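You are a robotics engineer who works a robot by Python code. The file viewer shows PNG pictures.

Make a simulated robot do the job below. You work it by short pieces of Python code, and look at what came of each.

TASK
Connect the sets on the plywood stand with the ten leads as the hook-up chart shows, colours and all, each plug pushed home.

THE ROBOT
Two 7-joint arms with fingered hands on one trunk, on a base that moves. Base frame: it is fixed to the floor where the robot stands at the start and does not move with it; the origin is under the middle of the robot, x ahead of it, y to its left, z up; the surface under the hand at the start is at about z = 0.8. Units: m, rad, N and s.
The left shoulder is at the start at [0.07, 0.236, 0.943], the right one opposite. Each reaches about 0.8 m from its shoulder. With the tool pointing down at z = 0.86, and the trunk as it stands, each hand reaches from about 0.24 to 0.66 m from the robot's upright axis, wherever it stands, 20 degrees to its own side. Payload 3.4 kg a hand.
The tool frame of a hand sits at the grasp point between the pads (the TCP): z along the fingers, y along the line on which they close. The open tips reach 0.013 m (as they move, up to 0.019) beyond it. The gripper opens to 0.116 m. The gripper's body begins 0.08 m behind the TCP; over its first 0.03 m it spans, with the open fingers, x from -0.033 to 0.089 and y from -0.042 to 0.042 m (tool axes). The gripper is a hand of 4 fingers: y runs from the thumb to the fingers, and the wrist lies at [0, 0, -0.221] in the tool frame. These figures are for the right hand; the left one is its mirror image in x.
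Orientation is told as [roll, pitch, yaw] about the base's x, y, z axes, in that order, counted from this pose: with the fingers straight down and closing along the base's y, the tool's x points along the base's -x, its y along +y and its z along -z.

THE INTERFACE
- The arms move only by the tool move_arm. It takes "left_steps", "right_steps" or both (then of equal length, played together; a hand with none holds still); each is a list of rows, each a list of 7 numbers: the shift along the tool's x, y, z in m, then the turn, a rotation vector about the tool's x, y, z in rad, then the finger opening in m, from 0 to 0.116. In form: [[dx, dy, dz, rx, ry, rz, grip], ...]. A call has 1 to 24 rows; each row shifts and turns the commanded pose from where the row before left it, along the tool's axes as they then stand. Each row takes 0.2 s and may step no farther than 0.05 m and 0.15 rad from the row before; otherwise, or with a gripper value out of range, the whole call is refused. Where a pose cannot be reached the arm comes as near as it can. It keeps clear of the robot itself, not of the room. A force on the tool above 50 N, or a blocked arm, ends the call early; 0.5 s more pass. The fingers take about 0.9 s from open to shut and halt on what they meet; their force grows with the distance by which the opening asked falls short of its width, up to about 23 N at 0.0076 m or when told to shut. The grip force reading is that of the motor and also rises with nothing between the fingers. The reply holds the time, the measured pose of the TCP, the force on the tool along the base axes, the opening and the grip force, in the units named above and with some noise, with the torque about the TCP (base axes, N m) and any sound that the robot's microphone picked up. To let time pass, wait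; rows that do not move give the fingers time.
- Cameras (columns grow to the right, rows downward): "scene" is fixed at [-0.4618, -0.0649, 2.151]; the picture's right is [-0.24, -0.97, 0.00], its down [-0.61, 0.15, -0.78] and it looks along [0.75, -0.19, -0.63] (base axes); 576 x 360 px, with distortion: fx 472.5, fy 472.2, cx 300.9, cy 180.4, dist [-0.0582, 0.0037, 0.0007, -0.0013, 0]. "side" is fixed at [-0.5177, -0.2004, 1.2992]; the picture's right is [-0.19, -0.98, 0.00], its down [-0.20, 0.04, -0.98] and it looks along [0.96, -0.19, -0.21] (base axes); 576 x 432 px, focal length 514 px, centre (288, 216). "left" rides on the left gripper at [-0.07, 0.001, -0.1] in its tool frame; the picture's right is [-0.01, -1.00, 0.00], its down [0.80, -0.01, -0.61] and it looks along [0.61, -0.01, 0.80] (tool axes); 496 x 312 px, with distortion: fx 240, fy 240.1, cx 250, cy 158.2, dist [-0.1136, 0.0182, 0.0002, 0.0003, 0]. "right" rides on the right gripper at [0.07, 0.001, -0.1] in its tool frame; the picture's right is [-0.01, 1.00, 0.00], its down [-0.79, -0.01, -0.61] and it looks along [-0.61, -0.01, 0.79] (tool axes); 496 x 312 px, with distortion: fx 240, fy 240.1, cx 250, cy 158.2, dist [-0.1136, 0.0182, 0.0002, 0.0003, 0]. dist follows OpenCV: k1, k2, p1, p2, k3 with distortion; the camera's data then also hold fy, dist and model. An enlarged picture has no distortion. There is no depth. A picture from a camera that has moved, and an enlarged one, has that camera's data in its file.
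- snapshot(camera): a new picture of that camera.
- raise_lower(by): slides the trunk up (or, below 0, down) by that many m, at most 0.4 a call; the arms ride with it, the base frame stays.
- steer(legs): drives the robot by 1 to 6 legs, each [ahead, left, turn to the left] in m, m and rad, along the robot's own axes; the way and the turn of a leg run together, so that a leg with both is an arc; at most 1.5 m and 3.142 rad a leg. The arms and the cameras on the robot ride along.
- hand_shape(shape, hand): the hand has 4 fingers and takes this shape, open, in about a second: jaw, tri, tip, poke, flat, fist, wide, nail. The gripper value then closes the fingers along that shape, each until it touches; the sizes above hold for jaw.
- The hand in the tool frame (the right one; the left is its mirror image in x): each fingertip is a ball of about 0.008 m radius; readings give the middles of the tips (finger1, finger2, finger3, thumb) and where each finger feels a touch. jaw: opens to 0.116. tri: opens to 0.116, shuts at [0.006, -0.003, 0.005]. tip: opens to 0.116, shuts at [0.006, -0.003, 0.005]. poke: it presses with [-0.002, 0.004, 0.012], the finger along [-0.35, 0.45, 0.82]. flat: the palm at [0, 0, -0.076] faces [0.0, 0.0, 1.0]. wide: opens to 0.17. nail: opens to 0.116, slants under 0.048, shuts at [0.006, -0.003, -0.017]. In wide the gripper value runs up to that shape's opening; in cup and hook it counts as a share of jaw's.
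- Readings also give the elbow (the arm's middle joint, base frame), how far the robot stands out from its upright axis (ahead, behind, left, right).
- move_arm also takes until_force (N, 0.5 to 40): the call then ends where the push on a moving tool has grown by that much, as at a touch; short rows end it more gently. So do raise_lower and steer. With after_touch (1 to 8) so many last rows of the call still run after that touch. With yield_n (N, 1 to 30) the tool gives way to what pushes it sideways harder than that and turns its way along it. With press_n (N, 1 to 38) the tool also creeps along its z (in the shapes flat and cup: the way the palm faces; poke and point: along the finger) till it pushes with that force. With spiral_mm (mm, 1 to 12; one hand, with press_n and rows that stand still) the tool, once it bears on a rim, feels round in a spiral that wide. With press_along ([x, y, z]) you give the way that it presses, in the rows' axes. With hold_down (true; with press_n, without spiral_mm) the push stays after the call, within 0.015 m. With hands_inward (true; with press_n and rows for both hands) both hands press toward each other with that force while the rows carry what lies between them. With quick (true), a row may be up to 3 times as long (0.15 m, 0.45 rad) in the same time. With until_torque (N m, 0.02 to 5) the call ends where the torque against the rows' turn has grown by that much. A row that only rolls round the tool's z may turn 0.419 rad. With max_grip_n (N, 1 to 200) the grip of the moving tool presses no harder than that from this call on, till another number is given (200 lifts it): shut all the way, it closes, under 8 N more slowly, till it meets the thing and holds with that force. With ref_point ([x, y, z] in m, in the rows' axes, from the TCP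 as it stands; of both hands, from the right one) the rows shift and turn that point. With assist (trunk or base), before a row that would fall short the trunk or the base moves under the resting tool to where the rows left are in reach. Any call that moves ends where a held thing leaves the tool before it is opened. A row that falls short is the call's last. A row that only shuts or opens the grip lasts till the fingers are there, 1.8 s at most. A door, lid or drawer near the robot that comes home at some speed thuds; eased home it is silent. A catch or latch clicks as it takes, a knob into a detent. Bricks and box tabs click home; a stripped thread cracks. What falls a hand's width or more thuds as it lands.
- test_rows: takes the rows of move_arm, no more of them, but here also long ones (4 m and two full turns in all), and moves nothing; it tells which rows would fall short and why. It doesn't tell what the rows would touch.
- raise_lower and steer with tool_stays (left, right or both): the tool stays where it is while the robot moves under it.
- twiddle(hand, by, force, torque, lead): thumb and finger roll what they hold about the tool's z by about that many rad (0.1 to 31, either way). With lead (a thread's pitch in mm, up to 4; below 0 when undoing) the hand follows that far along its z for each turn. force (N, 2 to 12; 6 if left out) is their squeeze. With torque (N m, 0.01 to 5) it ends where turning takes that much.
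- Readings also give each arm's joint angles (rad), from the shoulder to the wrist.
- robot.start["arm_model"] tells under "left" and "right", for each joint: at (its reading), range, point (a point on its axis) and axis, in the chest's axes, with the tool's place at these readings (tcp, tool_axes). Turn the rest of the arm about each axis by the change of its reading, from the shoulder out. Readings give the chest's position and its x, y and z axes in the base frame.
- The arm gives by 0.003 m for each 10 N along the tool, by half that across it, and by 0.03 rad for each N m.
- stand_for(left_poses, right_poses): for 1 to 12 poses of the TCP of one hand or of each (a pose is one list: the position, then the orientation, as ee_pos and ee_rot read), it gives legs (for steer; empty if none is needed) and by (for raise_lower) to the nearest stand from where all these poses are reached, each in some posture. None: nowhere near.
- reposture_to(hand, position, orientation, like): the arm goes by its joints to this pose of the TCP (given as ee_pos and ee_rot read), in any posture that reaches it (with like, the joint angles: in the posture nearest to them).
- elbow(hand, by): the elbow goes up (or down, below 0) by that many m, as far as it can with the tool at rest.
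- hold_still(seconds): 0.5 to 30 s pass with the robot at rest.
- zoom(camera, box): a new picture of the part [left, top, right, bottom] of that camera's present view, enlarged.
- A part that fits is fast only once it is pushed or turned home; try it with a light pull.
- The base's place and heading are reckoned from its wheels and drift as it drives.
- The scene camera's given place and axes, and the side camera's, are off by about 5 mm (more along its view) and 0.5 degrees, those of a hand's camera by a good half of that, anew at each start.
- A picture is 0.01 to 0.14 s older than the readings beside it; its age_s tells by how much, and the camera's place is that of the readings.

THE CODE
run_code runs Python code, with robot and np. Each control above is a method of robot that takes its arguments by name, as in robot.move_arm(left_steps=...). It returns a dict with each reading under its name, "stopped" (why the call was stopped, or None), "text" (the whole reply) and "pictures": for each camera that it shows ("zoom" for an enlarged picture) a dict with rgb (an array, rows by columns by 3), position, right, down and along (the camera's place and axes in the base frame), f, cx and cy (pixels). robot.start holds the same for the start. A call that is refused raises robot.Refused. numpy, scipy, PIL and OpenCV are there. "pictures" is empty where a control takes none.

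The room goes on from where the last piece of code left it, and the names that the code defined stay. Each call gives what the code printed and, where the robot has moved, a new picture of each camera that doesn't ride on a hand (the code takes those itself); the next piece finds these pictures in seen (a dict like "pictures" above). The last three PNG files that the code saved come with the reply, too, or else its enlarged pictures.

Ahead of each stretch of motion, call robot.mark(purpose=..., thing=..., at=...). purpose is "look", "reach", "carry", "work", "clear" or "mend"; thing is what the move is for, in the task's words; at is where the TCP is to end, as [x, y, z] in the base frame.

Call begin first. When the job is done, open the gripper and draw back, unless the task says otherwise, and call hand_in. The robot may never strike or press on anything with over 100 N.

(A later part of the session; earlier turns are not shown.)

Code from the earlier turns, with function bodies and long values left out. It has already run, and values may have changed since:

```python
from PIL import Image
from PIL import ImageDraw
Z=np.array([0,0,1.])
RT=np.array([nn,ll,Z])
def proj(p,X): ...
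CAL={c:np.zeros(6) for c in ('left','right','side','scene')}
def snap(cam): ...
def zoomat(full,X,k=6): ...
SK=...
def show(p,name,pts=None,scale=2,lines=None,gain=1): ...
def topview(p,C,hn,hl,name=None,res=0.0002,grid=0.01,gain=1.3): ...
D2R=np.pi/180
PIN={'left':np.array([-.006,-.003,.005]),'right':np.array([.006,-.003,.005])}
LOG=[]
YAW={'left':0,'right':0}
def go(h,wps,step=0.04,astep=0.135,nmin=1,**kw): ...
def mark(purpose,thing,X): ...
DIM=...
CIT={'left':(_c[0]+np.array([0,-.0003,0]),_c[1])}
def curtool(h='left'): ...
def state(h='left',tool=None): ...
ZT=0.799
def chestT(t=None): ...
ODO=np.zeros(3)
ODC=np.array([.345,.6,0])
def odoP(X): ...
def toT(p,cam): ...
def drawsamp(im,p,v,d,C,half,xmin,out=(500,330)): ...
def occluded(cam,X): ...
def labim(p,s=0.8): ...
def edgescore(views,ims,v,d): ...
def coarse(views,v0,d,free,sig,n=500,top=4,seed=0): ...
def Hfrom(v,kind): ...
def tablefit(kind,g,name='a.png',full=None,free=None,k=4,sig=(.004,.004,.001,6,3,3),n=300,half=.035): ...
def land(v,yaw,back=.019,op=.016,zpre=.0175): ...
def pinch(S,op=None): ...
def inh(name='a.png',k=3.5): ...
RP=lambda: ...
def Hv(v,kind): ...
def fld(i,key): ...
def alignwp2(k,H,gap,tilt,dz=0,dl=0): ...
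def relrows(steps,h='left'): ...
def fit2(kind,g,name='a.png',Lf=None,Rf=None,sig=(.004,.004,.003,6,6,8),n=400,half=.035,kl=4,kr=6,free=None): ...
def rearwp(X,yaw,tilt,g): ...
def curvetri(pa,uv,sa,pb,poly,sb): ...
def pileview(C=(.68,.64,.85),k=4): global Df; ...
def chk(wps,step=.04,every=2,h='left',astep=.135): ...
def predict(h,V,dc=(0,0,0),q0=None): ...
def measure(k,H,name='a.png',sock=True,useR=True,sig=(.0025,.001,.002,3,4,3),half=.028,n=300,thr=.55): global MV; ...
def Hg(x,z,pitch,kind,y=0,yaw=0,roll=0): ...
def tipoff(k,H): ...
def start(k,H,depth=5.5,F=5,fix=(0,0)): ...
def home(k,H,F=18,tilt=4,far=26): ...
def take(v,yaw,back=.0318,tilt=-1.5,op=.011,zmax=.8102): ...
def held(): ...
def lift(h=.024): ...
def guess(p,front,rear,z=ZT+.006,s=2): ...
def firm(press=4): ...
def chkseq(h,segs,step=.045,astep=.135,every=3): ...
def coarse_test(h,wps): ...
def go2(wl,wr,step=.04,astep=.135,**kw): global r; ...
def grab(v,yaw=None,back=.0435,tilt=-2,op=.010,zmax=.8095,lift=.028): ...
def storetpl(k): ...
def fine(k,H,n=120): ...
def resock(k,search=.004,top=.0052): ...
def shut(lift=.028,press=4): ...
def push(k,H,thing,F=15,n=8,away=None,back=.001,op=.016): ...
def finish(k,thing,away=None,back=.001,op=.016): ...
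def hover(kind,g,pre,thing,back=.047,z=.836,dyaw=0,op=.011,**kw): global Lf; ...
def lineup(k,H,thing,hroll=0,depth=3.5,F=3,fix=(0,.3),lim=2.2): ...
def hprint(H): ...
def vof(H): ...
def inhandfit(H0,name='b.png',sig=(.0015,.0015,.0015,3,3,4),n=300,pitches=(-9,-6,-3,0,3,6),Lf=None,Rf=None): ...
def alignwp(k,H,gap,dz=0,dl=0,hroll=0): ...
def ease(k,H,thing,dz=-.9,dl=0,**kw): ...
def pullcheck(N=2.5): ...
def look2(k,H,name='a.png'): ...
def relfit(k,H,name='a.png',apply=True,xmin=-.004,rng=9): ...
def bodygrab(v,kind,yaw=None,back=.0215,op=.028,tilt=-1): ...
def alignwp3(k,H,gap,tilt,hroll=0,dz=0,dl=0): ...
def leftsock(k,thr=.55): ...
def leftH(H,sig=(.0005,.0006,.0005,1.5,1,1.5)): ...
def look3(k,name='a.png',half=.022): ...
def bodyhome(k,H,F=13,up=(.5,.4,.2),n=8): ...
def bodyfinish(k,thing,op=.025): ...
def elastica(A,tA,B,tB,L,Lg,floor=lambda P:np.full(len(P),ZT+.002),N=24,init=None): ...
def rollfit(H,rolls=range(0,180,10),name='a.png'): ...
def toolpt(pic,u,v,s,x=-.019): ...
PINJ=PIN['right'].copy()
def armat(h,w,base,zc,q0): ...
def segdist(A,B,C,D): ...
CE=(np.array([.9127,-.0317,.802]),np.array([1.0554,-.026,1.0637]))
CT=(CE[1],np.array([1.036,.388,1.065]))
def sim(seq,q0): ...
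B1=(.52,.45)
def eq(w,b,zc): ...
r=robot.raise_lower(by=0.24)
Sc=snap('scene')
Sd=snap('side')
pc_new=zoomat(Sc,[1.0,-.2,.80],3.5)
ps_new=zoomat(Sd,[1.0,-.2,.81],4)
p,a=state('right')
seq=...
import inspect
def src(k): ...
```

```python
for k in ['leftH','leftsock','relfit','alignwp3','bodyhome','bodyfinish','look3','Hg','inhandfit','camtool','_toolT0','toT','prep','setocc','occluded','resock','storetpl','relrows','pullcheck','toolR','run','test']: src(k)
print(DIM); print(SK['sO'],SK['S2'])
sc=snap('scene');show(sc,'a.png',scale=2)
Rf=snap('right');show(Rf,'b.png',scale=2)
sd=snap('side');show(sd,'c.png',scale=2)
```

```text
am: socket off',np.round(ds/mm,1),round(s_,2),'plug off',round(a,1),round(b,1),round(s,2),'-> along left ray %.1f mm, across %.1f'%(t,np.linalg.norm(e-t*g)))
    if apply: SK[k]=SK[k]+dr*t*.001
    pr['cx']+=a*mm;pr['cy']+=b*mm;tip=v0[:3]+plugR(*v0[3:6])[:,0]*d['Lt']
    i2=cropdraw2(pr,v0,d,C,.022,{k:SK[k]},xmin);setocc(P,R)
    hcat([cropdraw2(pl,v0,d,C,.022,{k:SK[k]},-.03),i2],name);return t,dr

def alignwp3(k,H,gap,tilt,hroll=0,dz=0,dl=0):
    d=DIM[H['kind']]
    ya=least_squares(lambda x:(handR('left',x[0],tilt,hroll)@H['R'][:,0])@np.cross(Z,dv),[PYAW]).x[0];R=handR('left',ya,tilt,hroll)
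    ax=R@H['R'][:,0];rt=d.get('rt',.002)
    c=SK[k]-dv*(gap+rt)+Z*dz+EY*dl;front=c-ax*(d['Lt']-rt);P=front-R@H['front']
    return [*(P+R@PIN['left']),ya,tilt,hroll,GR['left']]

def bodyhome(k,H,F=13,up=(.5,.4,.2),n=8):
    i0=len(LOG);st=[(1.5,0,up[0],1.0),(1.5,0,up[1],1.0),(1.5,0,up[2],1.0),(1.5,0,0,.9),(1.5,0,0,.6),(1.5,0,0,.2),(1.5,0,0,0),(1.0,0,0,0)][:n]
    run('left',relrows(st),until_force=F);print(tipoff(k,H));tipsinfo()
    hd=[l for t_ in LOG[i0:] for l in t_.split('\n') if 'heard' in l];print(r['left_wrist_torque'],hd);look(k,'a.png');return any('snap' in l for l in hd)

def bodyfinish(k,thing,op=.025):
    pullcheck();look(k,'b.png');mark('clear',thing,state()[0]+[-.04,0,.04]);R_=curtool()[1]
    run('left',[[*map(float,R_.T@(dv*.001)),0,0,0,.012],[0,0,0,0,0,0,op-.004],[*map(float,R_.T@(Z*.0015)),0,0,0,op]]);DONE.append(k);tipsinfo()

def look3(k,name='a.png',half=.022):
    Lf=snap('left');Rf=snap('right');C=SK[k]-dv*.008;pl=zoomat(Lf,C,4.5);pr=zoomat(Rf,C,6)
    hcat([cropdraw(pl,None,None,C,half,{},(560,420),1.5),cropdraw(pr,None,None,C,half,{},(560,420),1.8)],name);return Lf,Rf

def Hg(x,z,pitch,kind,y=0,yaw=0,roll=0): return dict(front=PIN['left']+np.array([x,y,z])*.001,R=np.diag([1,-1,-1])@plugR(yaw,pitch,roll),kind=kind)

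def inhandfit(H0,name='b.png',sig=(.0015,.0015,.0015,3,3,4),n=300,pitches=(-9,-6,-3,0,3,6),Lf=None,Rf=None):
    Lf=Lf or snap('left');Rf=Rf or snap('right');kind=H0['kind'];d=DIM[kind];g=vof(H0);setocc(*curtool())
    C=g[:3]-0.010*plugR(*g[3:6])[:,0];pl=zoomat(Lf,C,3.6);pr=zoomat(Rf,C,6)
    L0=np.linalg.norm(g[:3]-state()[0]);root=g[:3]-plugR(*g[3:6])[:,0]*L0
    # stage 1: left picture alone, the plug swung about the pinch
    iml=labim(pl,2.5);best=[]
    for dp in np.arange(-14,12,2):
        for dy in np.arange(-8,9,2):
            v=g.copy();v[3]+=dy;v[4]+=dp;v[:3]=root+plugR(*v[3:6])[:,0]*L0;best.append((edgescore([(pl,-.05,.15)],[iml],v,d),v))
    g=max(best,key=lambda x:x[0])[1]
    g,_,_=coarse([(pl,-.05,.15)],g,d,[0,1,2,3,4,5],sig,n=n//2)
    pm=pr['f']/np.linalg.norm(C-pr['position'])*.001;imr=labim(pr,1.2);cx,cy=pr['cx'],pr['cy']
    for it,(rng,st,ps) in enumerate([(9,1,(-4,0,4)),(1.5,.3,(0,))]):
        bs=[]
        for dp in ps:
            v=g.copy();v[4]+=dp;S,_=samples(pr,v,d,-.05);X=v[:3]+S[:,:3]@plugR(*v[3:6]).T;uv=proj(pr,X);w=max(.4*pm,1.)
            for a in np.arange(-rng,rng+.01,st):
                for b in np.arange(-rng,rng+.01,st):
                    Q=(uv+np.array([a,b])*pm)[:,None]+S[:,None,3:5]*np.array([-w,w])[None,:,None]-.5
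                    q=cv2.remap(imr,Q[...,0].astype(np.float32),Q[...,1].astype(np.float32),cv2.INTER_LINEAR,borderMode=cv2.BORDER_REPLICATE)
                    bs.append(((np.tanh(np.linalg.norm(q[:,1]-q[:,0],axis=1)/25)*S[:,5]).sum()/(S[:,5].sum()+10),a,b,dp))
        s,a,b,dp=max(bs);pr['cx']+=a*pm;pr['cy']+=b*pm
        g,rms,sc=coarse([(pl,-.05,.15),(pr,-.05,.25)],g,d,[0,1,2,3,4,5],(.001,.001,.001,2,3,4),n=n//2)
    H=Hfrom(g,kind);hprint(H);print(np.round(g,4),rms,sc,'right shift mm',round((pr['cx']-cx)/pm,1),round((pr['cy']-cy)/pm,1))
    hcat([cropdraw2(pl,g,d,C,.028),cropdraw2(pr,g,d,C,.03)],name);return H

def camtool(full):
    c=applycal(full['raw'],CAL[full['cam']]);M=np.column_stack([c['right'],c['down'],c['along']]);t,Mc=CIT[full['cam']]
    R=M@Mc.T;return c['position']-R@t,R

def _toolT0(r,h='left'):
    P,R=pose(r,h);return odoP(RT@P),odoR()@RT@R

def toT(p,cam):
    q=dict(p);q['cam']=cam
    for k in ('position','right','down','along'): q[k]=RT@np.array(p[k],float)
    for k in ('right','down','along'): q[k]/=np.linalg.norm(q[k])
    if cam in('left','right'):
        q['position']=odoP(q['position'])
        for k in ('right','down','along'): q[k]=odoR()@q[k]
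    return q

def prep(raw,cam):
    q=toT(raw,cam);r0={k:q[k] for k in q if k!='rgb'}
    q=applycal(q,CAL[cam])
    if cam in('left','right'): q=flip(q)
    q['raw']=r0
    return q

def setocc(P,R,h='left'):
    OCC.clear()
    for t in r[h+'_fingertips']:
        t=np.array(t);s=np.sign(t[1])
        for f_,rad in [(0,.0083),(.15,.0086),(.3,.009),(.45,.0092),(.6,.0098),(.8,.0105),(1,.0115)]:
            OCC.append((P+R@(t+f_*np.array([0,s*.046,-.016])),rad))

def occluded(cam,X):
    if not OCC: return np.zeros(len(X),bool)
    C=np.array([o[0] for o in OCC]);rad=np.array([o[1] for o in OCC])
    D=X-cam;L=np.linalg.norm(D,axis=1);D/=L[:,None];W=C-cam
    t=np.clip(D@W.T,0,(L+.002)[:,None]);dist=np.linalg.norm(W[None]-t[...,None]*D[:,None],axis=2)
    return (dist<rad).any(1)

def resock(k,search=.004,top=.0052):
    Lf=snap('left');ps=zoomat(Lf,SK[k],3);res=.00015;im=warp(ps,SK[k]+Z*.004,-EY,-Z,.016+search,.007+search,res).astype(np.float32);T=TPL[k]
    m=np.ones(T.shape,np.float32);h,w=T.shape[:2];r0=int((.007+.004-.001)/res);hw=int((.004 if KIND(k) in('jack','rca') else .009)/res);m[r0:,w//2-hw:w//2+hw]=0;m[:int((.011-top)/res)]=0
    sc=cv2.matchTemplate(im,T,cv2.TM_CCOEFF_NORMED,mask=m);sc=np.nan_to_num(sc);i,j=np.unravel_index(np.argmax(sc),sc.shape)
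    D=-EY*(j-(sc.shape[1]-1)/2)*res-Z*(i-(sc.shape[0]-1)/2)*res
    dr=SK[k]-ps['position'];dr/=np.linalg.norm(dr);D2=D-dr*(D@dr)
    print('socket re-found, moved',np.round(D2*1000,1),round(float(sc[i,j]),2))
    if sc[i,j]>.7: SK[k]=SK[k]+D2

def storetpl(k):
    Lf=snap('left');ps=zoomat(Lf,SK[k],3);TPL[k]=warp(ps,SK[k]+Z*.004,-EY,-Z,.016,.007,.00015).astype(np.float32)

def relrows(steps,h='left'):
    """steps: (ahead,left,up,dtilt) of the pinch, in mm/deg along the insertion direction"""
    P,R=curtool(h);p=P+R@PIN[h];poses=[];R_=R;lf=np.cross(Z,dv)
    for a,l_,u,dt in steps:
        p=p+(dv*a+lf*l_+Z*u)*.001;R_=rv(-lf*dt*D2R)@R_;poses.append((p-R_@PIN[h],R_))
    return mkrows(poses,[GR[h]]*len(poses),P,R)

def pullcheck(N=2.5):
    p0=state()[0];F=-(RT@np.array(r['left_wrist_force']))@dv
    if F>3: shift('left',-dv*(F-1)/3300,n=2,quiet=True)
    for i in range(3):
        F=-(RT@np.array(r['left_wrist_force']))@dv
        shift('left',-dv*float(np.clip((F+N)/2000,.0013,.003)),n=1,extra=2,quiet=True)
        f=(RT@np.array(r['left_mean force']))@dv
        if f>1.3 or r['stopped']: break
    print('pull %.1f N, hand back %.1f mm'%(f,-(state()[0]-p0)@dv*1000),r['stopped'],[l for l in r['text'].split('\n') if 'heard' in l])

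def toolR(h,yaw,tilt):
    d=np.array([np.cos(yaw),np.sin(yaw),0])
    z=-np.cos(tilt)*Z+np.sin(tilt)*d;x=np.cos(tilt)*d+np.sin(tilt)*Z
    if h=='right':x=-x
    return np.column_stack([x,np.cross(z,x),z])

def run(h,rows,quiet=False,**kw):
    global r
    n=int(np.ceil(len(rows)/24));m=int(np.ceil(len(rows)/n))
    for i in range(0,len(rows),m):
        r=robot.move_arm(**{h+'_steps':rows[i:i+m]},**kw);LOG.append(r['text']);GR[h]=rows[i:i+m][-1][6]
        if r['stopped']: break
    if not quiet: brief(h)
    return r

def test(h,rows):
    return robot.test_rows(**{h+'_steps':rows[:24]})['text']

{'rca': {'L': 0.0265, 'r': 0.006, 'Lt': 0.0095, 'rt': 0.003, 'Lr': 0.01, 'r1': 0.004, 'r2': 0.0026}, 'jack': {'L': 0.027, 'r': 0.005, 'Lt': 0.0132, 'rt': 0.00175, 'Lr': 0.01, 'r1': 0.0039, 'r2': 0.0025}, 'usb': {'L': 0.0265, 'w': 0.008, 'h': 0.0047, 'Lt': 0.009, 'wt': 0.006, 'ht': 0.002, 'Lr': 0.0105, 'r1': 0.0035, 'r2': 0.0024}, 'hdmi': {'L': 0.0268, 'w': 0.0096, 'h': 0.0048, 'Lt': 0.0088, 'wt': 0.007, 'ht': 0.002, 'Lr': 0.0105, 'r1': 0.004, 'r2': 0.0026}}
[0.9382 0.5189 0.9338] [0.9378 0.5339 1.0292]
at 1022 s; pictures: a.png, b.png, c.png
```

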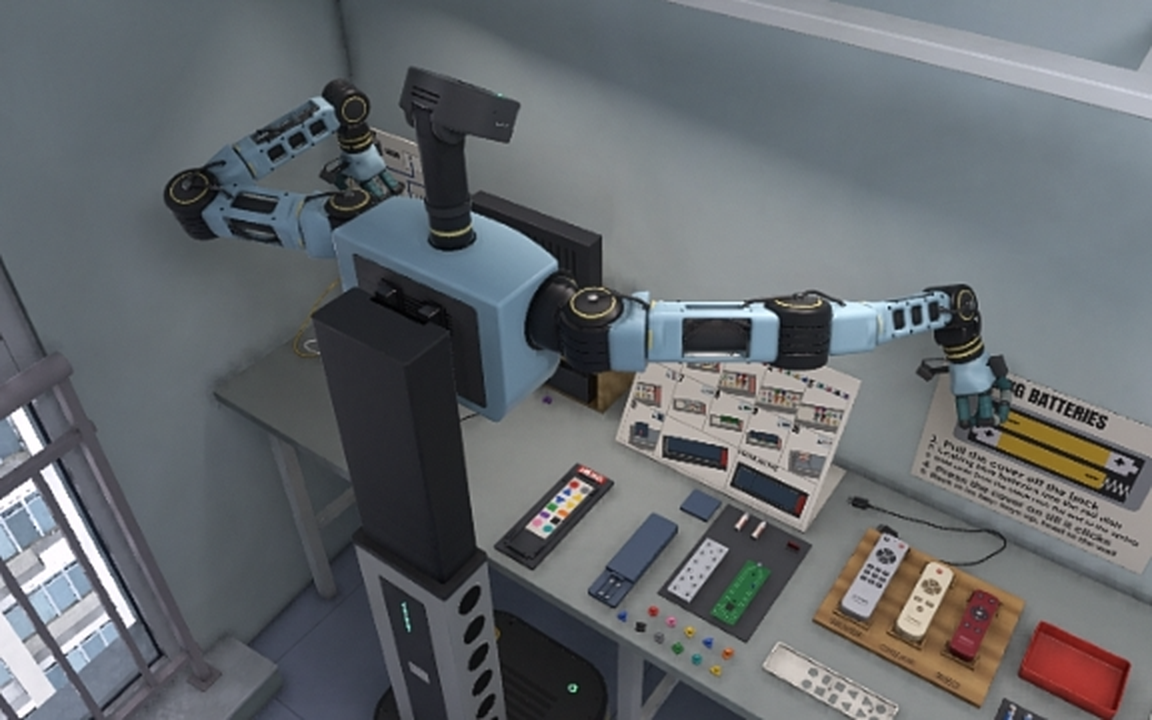

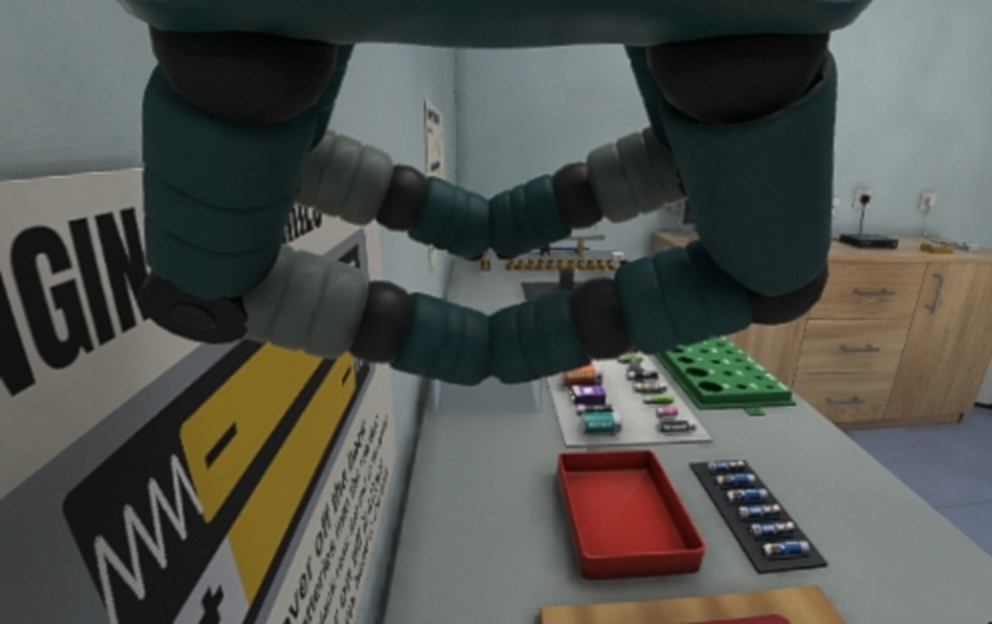

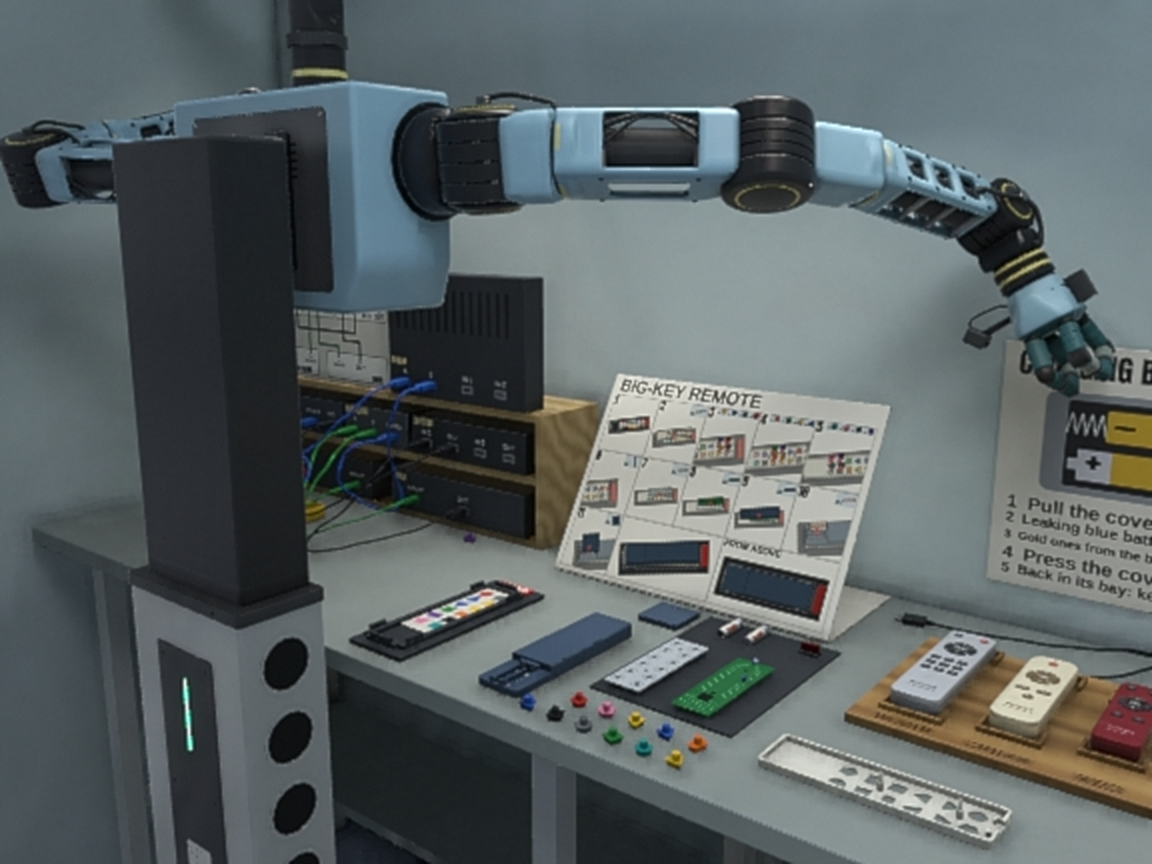

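```python
sd=snap('side');sc=snap('scene')
def rectl(n0,n1,l0,l1,z): return [[n0,l0,z],[n1,l0,z],[n1,l1,z],[n0,l1,z],[n0,l0,z]]
L=[rectl(.24,.76,-.66,-.14,0.0),rectl(.24,.76,-.66,-.14,0.3),rectl(.60,.64,.128,.168,0),rectl(.60,.64,.128,.168,.5)]
show(sd,'a.png',scale=2,lines=L,gain=1.8);show(sc,'b.png',scale=2,lines=L,gain=1.6)
print(list(robot.start['pictures'].keys()))
ims=[Image.fromarray(np.clip(np.asarray(robot.start['pictures'][k]['rgb'])*1.6,0,255).astype(np.uint8)) for k in robot.start['pictures']]
W=Image.new('RGB',(1152,800));pos=[(0,0),(576,0),(0,440),(576,440)]
for im,p in zip(ims,pos): W.paste(im,p)
W.save('c.png')
```

```text
['scene', 'right', 'left', 'side']
at 1024 s; pictures: a.png, b.png, c.png
```

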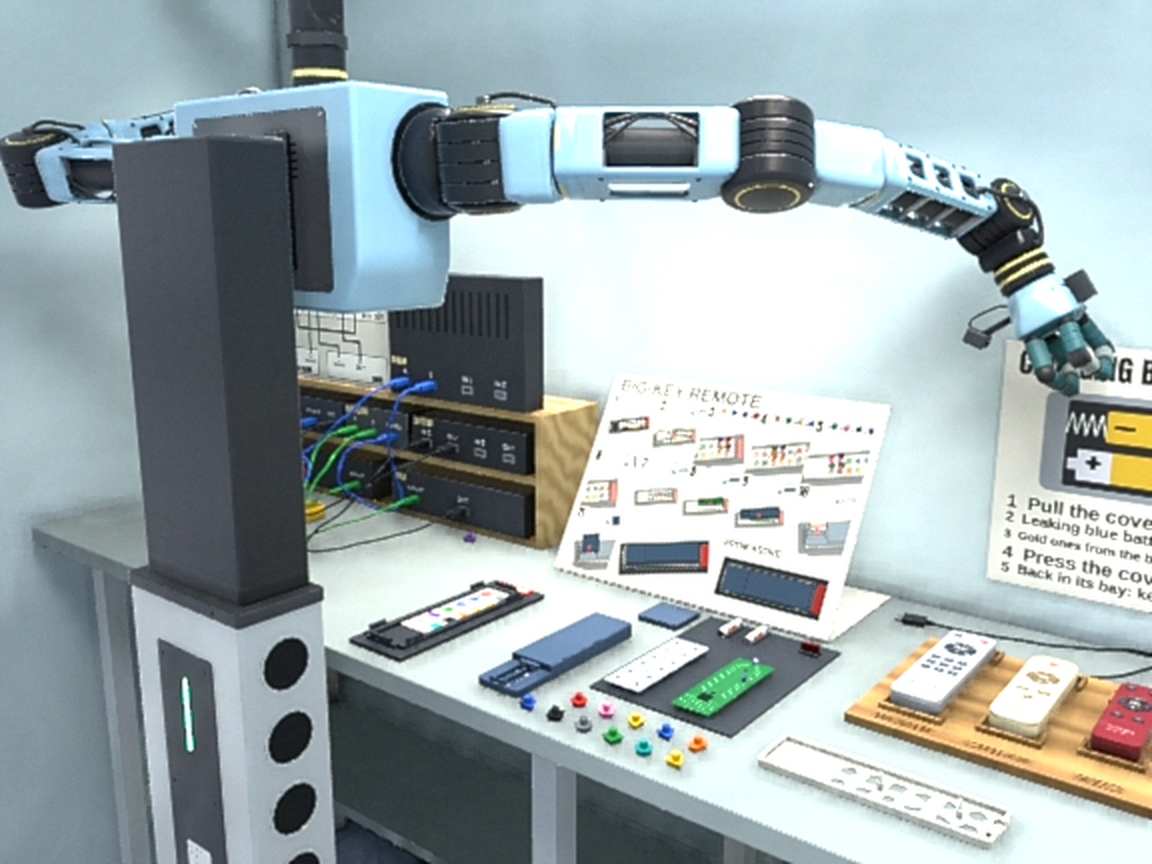

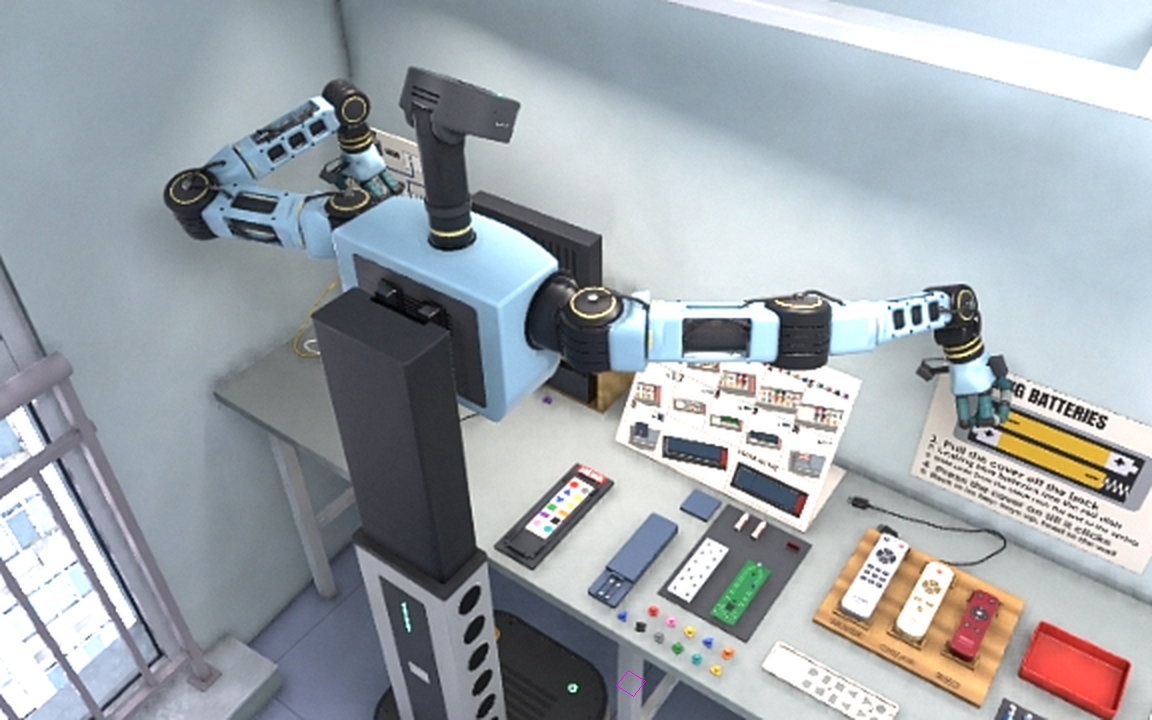

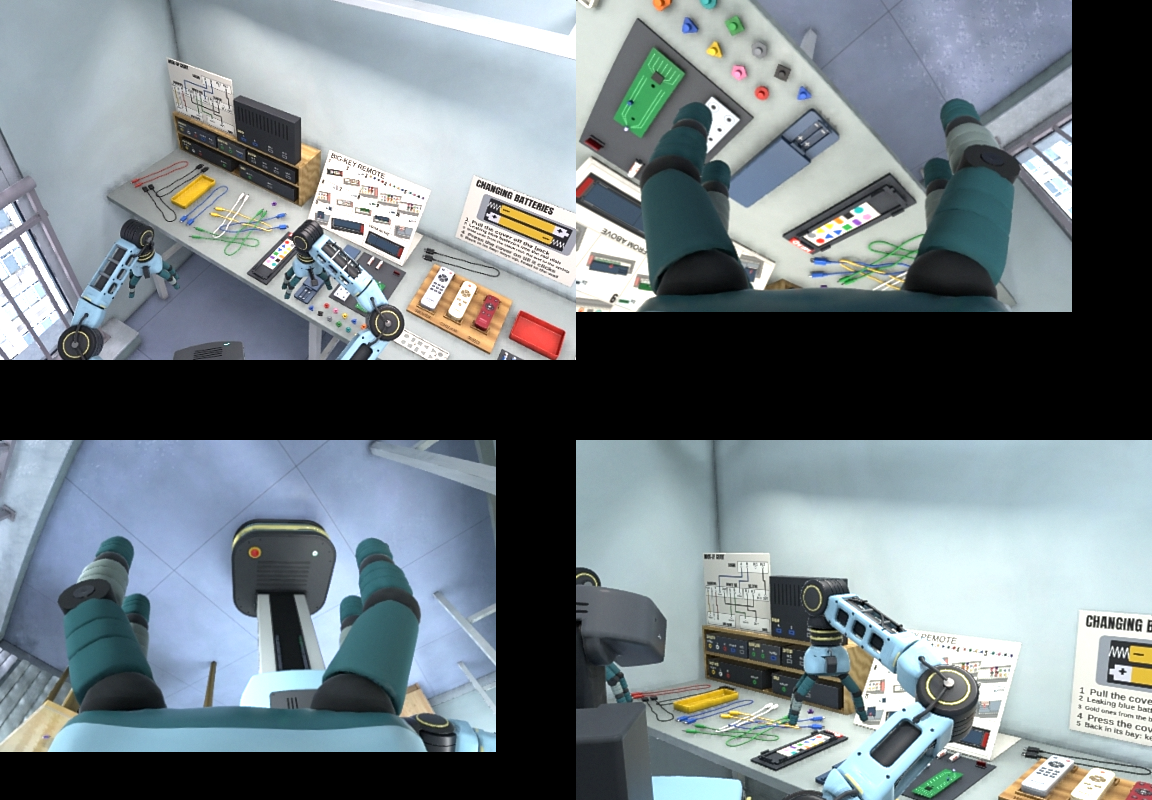

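```python
raw=robot.start['pictures']['left'];p=toT(raw,'scene');p['cam']='left'
print({k:(v if k!='rgb' else None) for k,v in p.items()})
im=Image.fromarray(np.clip(np.asarray(raw['rgb'])*1.5,0,255).astype(np.uint8)).resize((496*3,312*3),Image.LANCZOS);d=ImageDraw.Draw(im)
for n_ in np.arange(0,1.01,.2):
    for l_ in np.arange(-1.6,.61,.2):
        u,v=proj(p,np.array([n_,l_,0.]))*3
        if 0<u<1488 and 0<v<936: d.ellipse([u-2,v-2,u+2,v+2],fill='red');d.text((u+3,v-4),'%.1f,%.1f'%(n_,l_),fill='yellow')
im.crop((800,0,1488,936)).resize((1032,1404),Image.LANCZOS).save('a.png')
```

```text
{'position': array([0.2614, 0.53  , 1.1089]), 'right': array([ 0.7659, -0.643 , -0.0008]), 'down': array([-0.5105, -0.609 ,  0.607 ]), 'along': array([-0.3908, -0.4645, -0.7947]), 'f': 240.0, 'cx': 250.0, 'cy': 158.2, 'fy': 240.1, 'dist': array([-0.1136,  0.0182,  0.0002,  0.0003,  0.    ]), 'model': 'radial', 'age_s': 0.05, 'rgb': None, 'cam': 'left'}
at 1024 s; pictures: a.png
```

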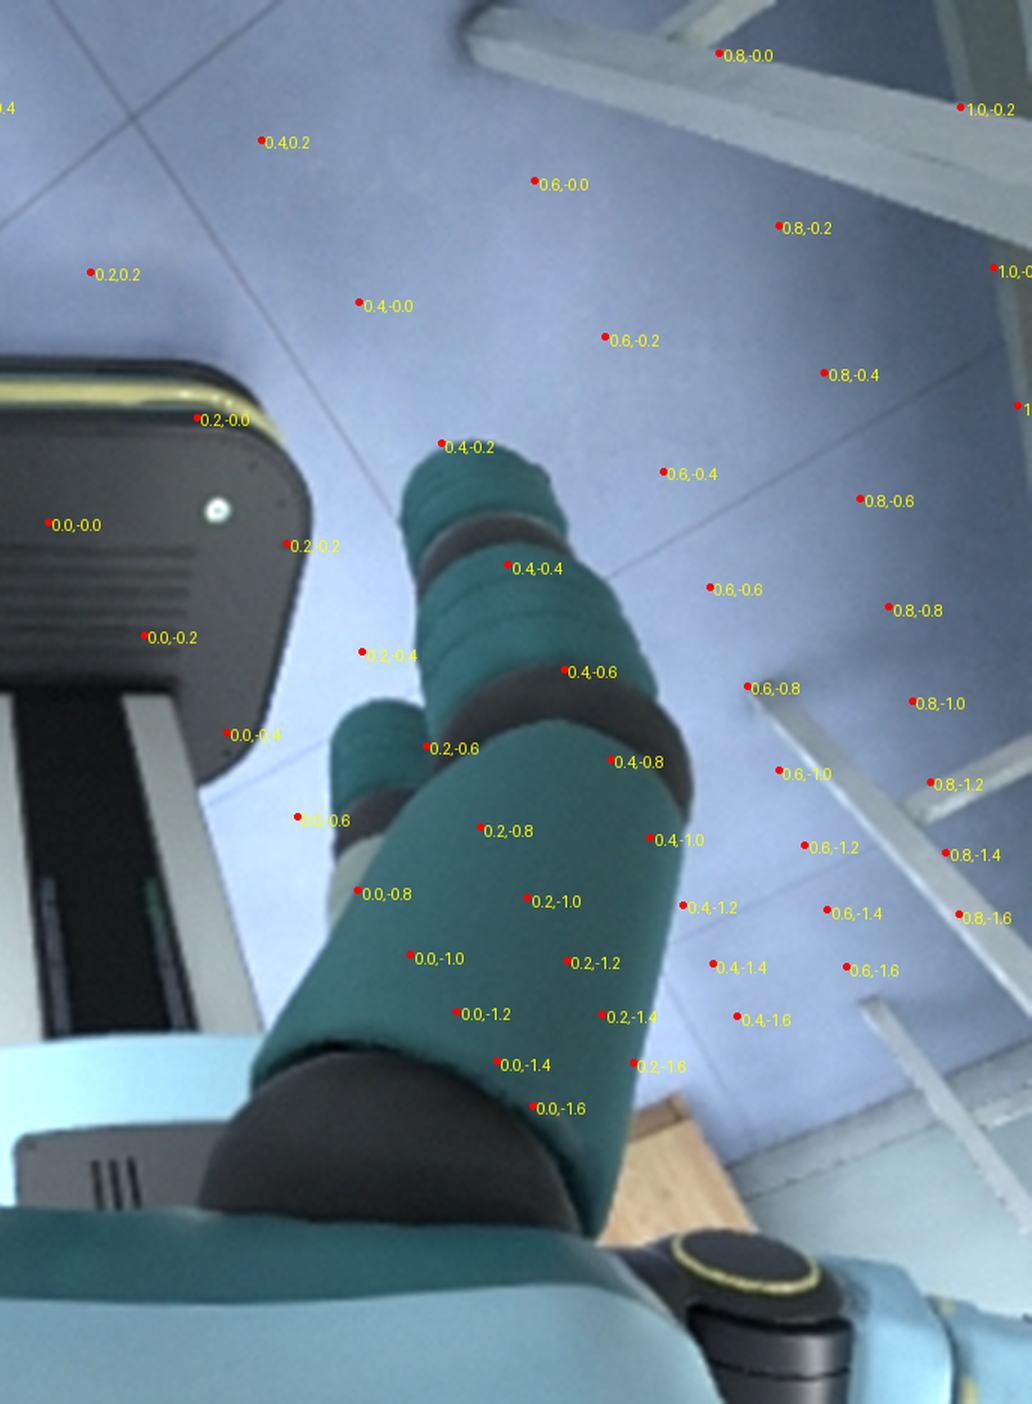

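```python
P,R=curtool('right')
C=P-R[:,2]*.1
pz=zoomat(sd,C,4);pc=zoomat(sc,C,4)
def toolgrid(p,name,sc_=2):
    L=[]
    for z in (0,-.05,-.1,-.15,-.2): L.append([P+R@np.array([x,0,z]) for x in(-.1,.1)])
    for x in (-.1,-.05,0,.05,.1): L.append([P+R@np.array([x,0,z]) for z in(0,-.2)])
    show(p,name,scale=sc_,lines=L,gain=1.4)
toolgrid(pz,'a.png');toolgrid(pc,'b.png')
```

```text
at 1027 s; pictures: a.png, b.png
```

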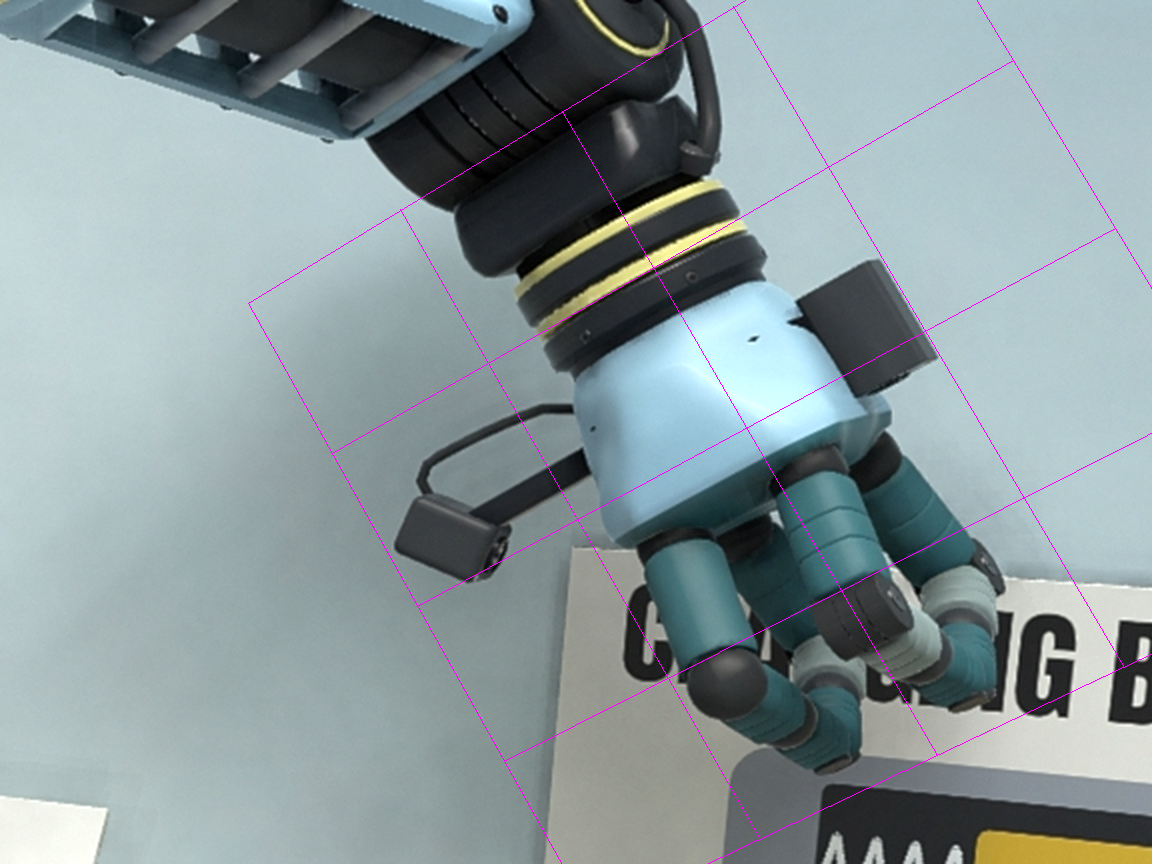

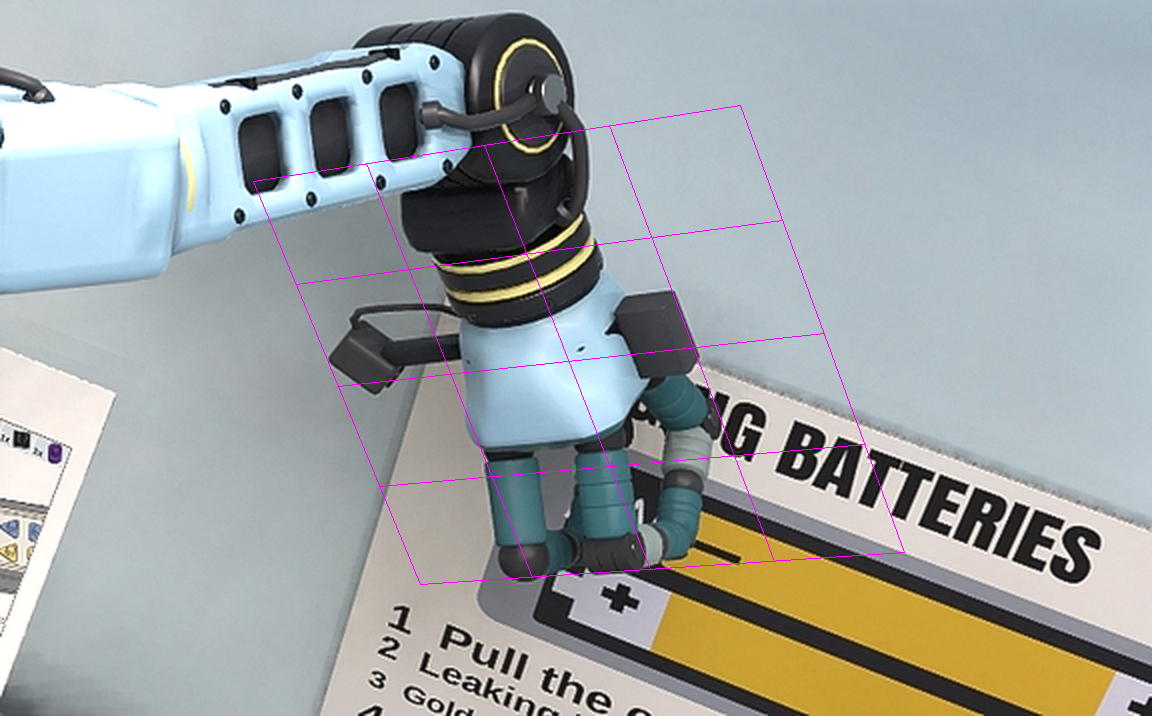

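```python
def simh(h,seq,q0):
    q=np.array(q0);prev=None
    for w,base,zc in seq:
        w=np.array(w,float);mc=9
        if prev is not None:
            for s in np.linspace(0,1,14)[1:]:
                q,e,pts=armat(h,prev[0]+(w-prev[0])*s,np.array(prev[1])+(np.array(base)-np.array(prev[1]))*s,prev[2]+(zc-prev[2])*s,q)
                mc=min(mc,segdist(pts[3],pts[5],*CE),segdist(pts[3],pts[5],*CT))
        else: q,e,pts=armat(h,w,base,zc,q)
        print(w[:6],base,zc,'err %.3f'%e,'elb',np.round(pts[3],2),'wr',np.round(pts[5],2),'card %.3f'%mc,np.round(q,2));prev=(w,base,zc)
    return q
print([np.round(j['range'],2) for j in robot.start['arm_model']['left']['joints']] if 'joints' in robot.start['arm_model']['left'] else robot.start['arm_model']['left'])
qL=r['left_joint angles'];print(state('left'),YAW)
for B in [(0.50,-0.33),(0.50,-0.40),(0.48,-0.46)]:
    p0=[B[0]+.275,B[1]+.427,1.245,0,-5,0]
    simh('left',[(p0,B,1.351),([.98,-.13,1.08,70,-3,0],B,1.351),([1.02,-.10,.86,90,-1,0],B,1.351),([1.03,-.093,.807,90,-1,0],B,1.351),([1.02,-.11,.95,90,-1,0],B,1.351),([1.01,-.15,1.29,60,5,0],B,1.351),([.85,-.15,1.29,0,5,0],B,1.351)],qL)
    print()
```

```text
{'at': [2.16787, 0.38293, -1.58808, 1.05767, -1.16501, 2.01027, -0.80879], 'range': [[-1.15192, 2.96706], [-0.40143, 2.56563], [-2.56563, 2.56563], [0.03491, 2.51327], [-2.86234, 2.86234], [-2.00713, 2.00713], [-3.00197, 3.00197]], 'point': [[0.0675, 0.1699, 0.0002], [0.0675, 0.2368, 0.0001], [0.1303, 0.2674, 0.043], [0.286, 0.3125, 0.1489], [0.3641, 0.2742, 0.2008], [0.4989, 0.1454, 0.2893], [0.4991, 0.1454, 0.2343]], 'axis': [[0.0, -1.0, 0.0007], [-0.5644, 0.0006, 0.8255], [-0.7657, -0.374, -0.5233], [0.559, 0.0154, -0.829], [-0.653, 0.6243, -0.4288], [0.6901, 0.7237, 0.0026], [-0.0044, 0.0006, 1.0]], 'slides':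 [False, False, False, False, False, False, False], 'tcp': [0.4998, 0.1453, 0.0679], 'tool_axes': [[-1.0, -0.0003, -0.0044], [-0.0003, 1.0, -0.0006], [0.0044, -0.0006, -1.0]]}
(array([0.7957, 0.8752, 1.2447]), array([0.0666, 4.6786, 0.1342])) {'left': np.float64(0.0), 'right': np.float64(-90.0)}
[ 0.775  0.097  1.245  0.    -5.     0.   ] (0.5, -0.33) 1.351 err 0.000 elb [0.49 0.17 1.37] wr [0.77 0.1  1.45] card 9.000 [ 1.52  1.92 -1.17  2.26  1.85 -1.91 -1.21]
[ 0.98 -0.13  1.08 70.   -3.    0.  ] (0.5, -0.33) 1.351 err 0.000 elb [0.77 0.08 1.3 ] wr [ 0.98 -0.14  1.29] card 0.259 [ 1.28  0.78 -1.42  1.72  1.41 -1.53  0.56]
[ 1.02 -0.1   0.86 90.   -1.    0.  ] (0.5, -0.33) 1.351 err 0.000 elb [0.78 0.   1.21] wr [ 1.02 -0.12  1.06] card 0.094 [ 0.98  0.45 -1.52  0.96  1.25 -1.1   0.55]
[ 1.03  -0.093  0.807 90.    -1.     0.   ] (0.5, -0.33) 1.351 err 0.000 elb [ 0.78 -0.07  1.19] wr [ 1.03 -0.11  1.01] card 0.080 [ 0.92  0.19 -1.48  0.43  1.33 -0.98  0.27]
[ 1.02 -0.11  0.95 90.   -1.    0.  ] (0.5, -0.33) 1.351 err 0.000 elb [0.78 0.04 1.25] wr [ 1.02 -0.13  1.15] card 0.082 [ 1.11  0.59 -1.5   1.29  1.27 -1.28  0.7 ]
[ 1.01 -0.15  1.29 60.    5.    0.  ] (0.5, -0.33) 1.351 err 0.000 elb [0.81 0.04 1.39] wr [ 0.99 -0.18  1.49] card 0.161 [ 1.68  0.57 -1.29  1.52  1.57 -1.96  0.41]
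[ 0.85 -0.15  1.29  0.    5.    0.  ] (0.5, -0.33) 1.351 err 0.000 elb [0.74 0.12 1.37] wr [ 0.81 -0.15  1.49] card 0.406 [ 1.6   0.96 -1.07  2.29  1.86 -1.93 -0.21]

[ 0.775  0.027  1.245  0.    -5.     0.   ] (0.5, -0.4) 1.351 err 0.000 elb [0.49 0.1  1.37] wr [0.77 0.03 1.45] card 9.000 [ 1.52  1.92 -1.17  2.26  1.85 -1.91 -1.21]
[ 0.98 -0.13  1.08 70.   -3.    0.  ] (0.5, -0.4) 1.351 err 0.000 elb [0.74 0.05 1.3 ] wr [ 0.98 -0.14  1.29] card 0.260 [ 1.28  0.96 -1.4   1.73  1.44 -1.51  0.39]
[ 1.02 -0.1   0.86 90.   -1.    0.  ] (0.5, -0.4) 1.351 err 0.000 elb [ 0.77 -0.04  1.22] wr [ 1.02 -0.12  1.06] card 0.095 [ 0.98  0.57 -1.51  0.95  1.31 -1.07  0.4 ]
[ 1.03  -0.093  0.807 90.    -1.     0.   ] (0.5, -0.4) 1.351 err 0.000 elb [ 0.78 -0.12  1.19] wr [ 1.03 -0.11  1.01] card 0.081 [ 0.92  0.26 -1.45  0.35  1.41 -0.96  0.07]
[ 1.02 -0.11  0.95 90.   -1.    0.  ] (0.5, -0.4) 1.351 err 0.000 elb [0.76 0.   1.25] wr [ 1.02 -0.13  1.15] card 0.083 [ 1.11  0.73 -1.49  1.28  1.32 -1.25  0.55]
[ 1.01 -0.15  1.29 60.    5.    0.  ] (0.5, -0.4) 1.351 err 0.000 elb [0.78 0.01 1.38] wr [ 0.99 -0.18  1.49] card 0.161 [ 1.68  0.75 -1.29  1.57  1.57 -1.95  0.27]
[ 0.85 -0.15  1.29  0.    5.    0.  ] (0.5, -0.4) 1.351 err 0.000 elb [0.67 0.09 1.37] wr [ 0.81 -0.15  1.49] card 0.416 [ 1.62  1.25 -1.08  2.31  1.88 -1.91 -0.47]

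[ 0.755 -0.033  1.245  0.    -5.     0.   ] (0.48, -0.46) 1.351 err 0.000 elb [0.47 0.04 1.37] wr [ 0.75 -0.03  1.45] card 9.000 [ 1.52  1.92 -1.17  2.26  1.85 -1.91 -1.21]
[ 0.98 -0.13  1.08 70.   -3.    0.  ] (0.48, -0.46) 1.351 err 0.000 elb [ 0.7  -0.    1.31] wr [ 0.98 -0.14  1.29] card 0.260 [ 1.28  1.01 -1.39  1.59  1.47 -1.5   0.2 ]
[ 1.02 -0.1   0.86 90.   -1.    0.  ] (0.48, -0.46) 1.351 err 0.000 elb [ 0.76 -0.11  1.22] wr [ 1.02 -0.12  1.06] card 0.095 [ 0.99  0.52 -1.46  0.65  1.42 -1.06  0.12]
[ 1.03  -0.093  0.807 90.    -1.     0.   ] (0.48, -0.46) 1.351 err 0.020 elb [ 0.76 -0.16  1.2 ] wr [ 1.01 -0.11  1.02] card 0.088 [ 0.97  0.33 -1.65  0.3   1.69 -0.91 -0.07]
[ 1.02 -0.11  0.95 90.   -1.    0.  ] (0.48, -0.46) 1.351 err 0.000 elb [ 0.75 -0.06  1.29] wr [ 1.02 -0.13  1.15] card 0.088 [ 1.3   0.74 -1.8   1.09  1.6  -1.11  0.35]
[ 1.01 -0.15  1.29 60.    5.    0.  ] (0.48, -0.46) 1.351 err 0.000 elb [ 0.73 -0.04  1.42] wr [ 0.99 -0.18  1.49] card 0.161 [ 1.92  0.84 -1.63  1.45  1.69 -1.8   0.07]
[ 0.85 -0.15  1.29  0.    5.    0.  ] (0.48, -0.46) 1.351 err 0.000 elb [0.6  0.04 1.38] wr [ 0.81 -0.15  1.49] card 0.447 [ 1.99  1.41 -1.51  2.21  1.86 -1.85 -0.75]
at 1029 s; pictures: none, as the robot has not moved
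```

```python
PIN['right']=PINJ.copy()
print(state('right'),chestT())
wpsR=[[.95,-.14,1.155,-40,22,0,.04],[.9175,.1235,1.15,68,14,0,.116]]
chk(wpsR,h='right',step=.045)
```

```text
(array([ 1.0234, -0.2845,  1.1165]), array([-89.656 ,  33.6337,  -0.4293])) (array([0.5224, 0.4478, 1.3525]), array([[ 0.9998, -0.0193,  0.0016],
       [ 0.0193,  0.9998, -0.0004],
       [-0.0016,  0.0004,  1.    ]]))
22 every row is in reach
right fingertips at the last pose, as now bent (base frame): [[0.65, -0.624, 1.16], [0.685, -0.612, 1.169], [0.688, -0.621, 1.169], [0.653, -0.633, 1.16]]
[[ 1.02 -0.27  1.12  0.73 -0.03  1.36  0.    1.73  1.17 -2.06  0.91  1.26 -1.2  -0.18]
 [ 0.99 -0.23  1.14  0.65 -0.06  1.36  0.    1.92  1.48 -2.05  1.38  1.15 -1.28 -0.32]
 [ 0.97 -0.19  1.15  0.6  -0.06  1.34  0.    2.    1.68 -1.98  1.64  1.16 -1.36 -0.56]
 [ 0.95 -0.14  1.15  0.57 -0.06  1.33  0.    2.03  1.8  -1.93  1.81  1.22 -1.4  -0.8 ]
 [ 0.94 -0.1   1.15  0.55 -0.06  1.32  0.    2.04  1.87 -1.91  1.91  1.3  -1.41 -1.03]
 [ 0.94 -0.07  1.15  0.55 -0.05  1.32  0.    2.04  1.91 -1.9   1.99  1.38 -1.43 -1.25]
 [ 0.93 -0.03  1.15  0.54 -0.05  1.31  0.    2.04  1.91 -1.9   2.04  1.46 -1.45 -1.47]
 [ 0.92  0.01  1.15  0.55 -0.06  1.32  0.    2.04  1.89 -1.9   2.08  1.53 -1.46 -1.67]
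 [ 0.92  0.05  1.15  0.56 -0.06  1.32  0.    2.04  1.84 -1.92  2.11  1.59 -1.47 -1.86]
 [ 0.92  0.08  1.15  0.58 -0.06  1.33  0.    2.04  1.77 -1.94  2.12  1.65 -1.47 -2.04]
 [ 0.92  0.12  1.15  0.6  -0.06  1.34  0.    2.04  1.68 -1.97  2.11  1.71 -1.46 -2.23]]
at 1031 s; pictures: scene, side
```

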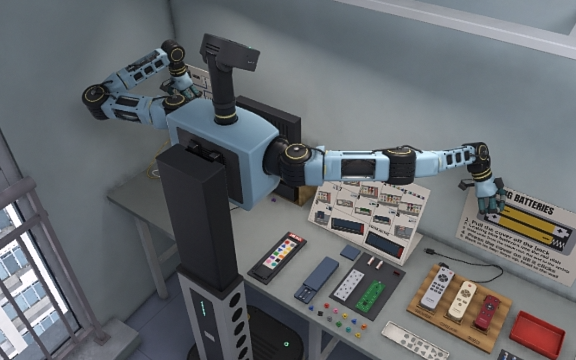

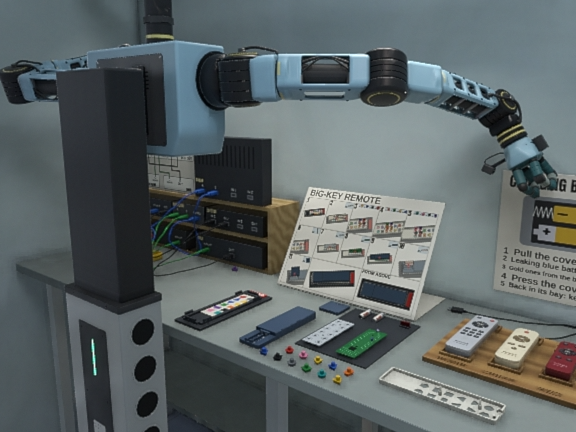

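```python
mark('clear','black lead',[.9175,.1235,1.15])
go('right',wpsR,step=.045)
def baseT():
    x,y,hd=r['robot x, y, heading'];return odoP(RT@np.array([x,y,0]))[:2],(hd/D2R)
def legsto(pts):
    x,y,hd=r['robot x, y, heading'];fw=RT@np.array([np.cos(hd),np.sin(hd),0]);lf=np.cross(Z,fw);p=RT@np.array([x,y,0]);L=[]
    for t in pts:
        D=np.array([t[0],t[1],0])-p;L.append([float(D@fw),float(D@lf),0.]);p=p+D
    return L
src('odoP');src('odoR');print(baseT(),legsto([(.31,.45),(.31,-.17),(.51,-.32)]))
```

```text
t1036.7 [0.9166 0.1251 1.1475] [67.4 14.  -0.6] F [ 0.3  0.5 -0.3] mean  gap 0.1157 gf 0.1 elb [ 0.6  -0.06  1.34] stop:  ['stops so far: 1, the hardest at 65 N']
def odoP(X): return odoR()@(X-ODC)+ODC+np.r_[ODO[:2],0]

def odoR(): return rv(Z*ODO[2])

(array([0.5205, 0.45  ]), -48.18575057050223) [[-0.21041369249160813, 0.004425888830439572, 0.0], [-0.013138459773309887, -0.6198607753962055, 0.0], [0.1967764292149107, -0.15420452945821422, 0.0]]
at 1037 s; pictures: scene, side
```

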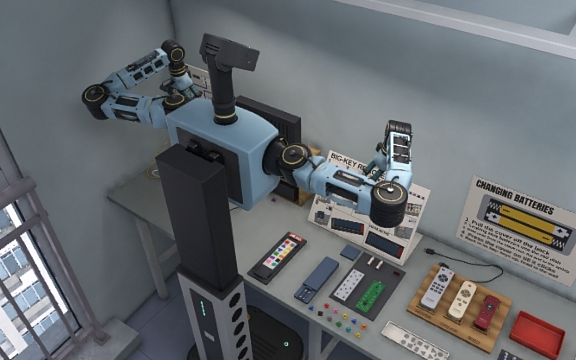

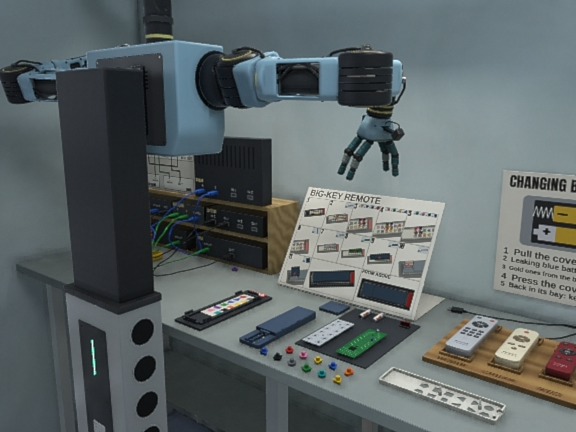

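```python
print(ODO,ODC)
mark('reach','black lead',[1.03,-.093,.807])
r=robot.steer(legs=legsto([(.31,.45),(.31,-.17),(.505,-.32)]));LOG.append(r['text']);print(r['stopped']);print(r['text'][-700:])
print(baseT(),state('left'))
Lf=snap('left');show(Lf,'a.png',scale=2,gain=1.3,pts={'F':[1.028,-.072,.804],'card':[.913,-.032,.80]})
```

```text
[0. 0. 0.] [0.345 0.6   0.   ]
None
8, -0.241, 0.321]
right_wrist_force: [-0.5, 0.4, -1.4]
right_wrist_torque: [0.03, 0.04, 0.0]
right_finger_gap: 0.1157
right_gripper_force: 0.0
right_shape: nail
right_fingertips: [[0.0187, 0.0657, 0.0051], [-0.0189, 0.0662, 0.0055], [-0.0194, -0.0654, 0.0045], [0.0185, -0.0662, 0.005]]
right_joint angles: [1.958, 1.662, -1.902, 2.133, 1.717, -1.44, -2.257]
right_elbow: [-0.2375, -0.99, 1.3424]
trunk travel left (down, up): [-0.858, 0.082]
robot x, y, heading: [0.0907, -0.5942, -0.832]
stands out: [0.463, 0.263, 0.553, 0.573]
chest position: [0.0941, -0.5935, 1.3516]
chest axes: [[0.6674, -0.7447, -0.0003], [0.7447, 0.6674, -0.0004], [0.0005, 0.0001, 1.0]]
stops so far: 1, the hardest at 65 N
(array([ 0.5102, -0.3178]), -47.67008855488449) (array([0.785 , 0.1113, 1.2442]), array([0.2083, 4.6556, 0.0022]))
at 1044 s; pictures: scene, side, a.png
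```

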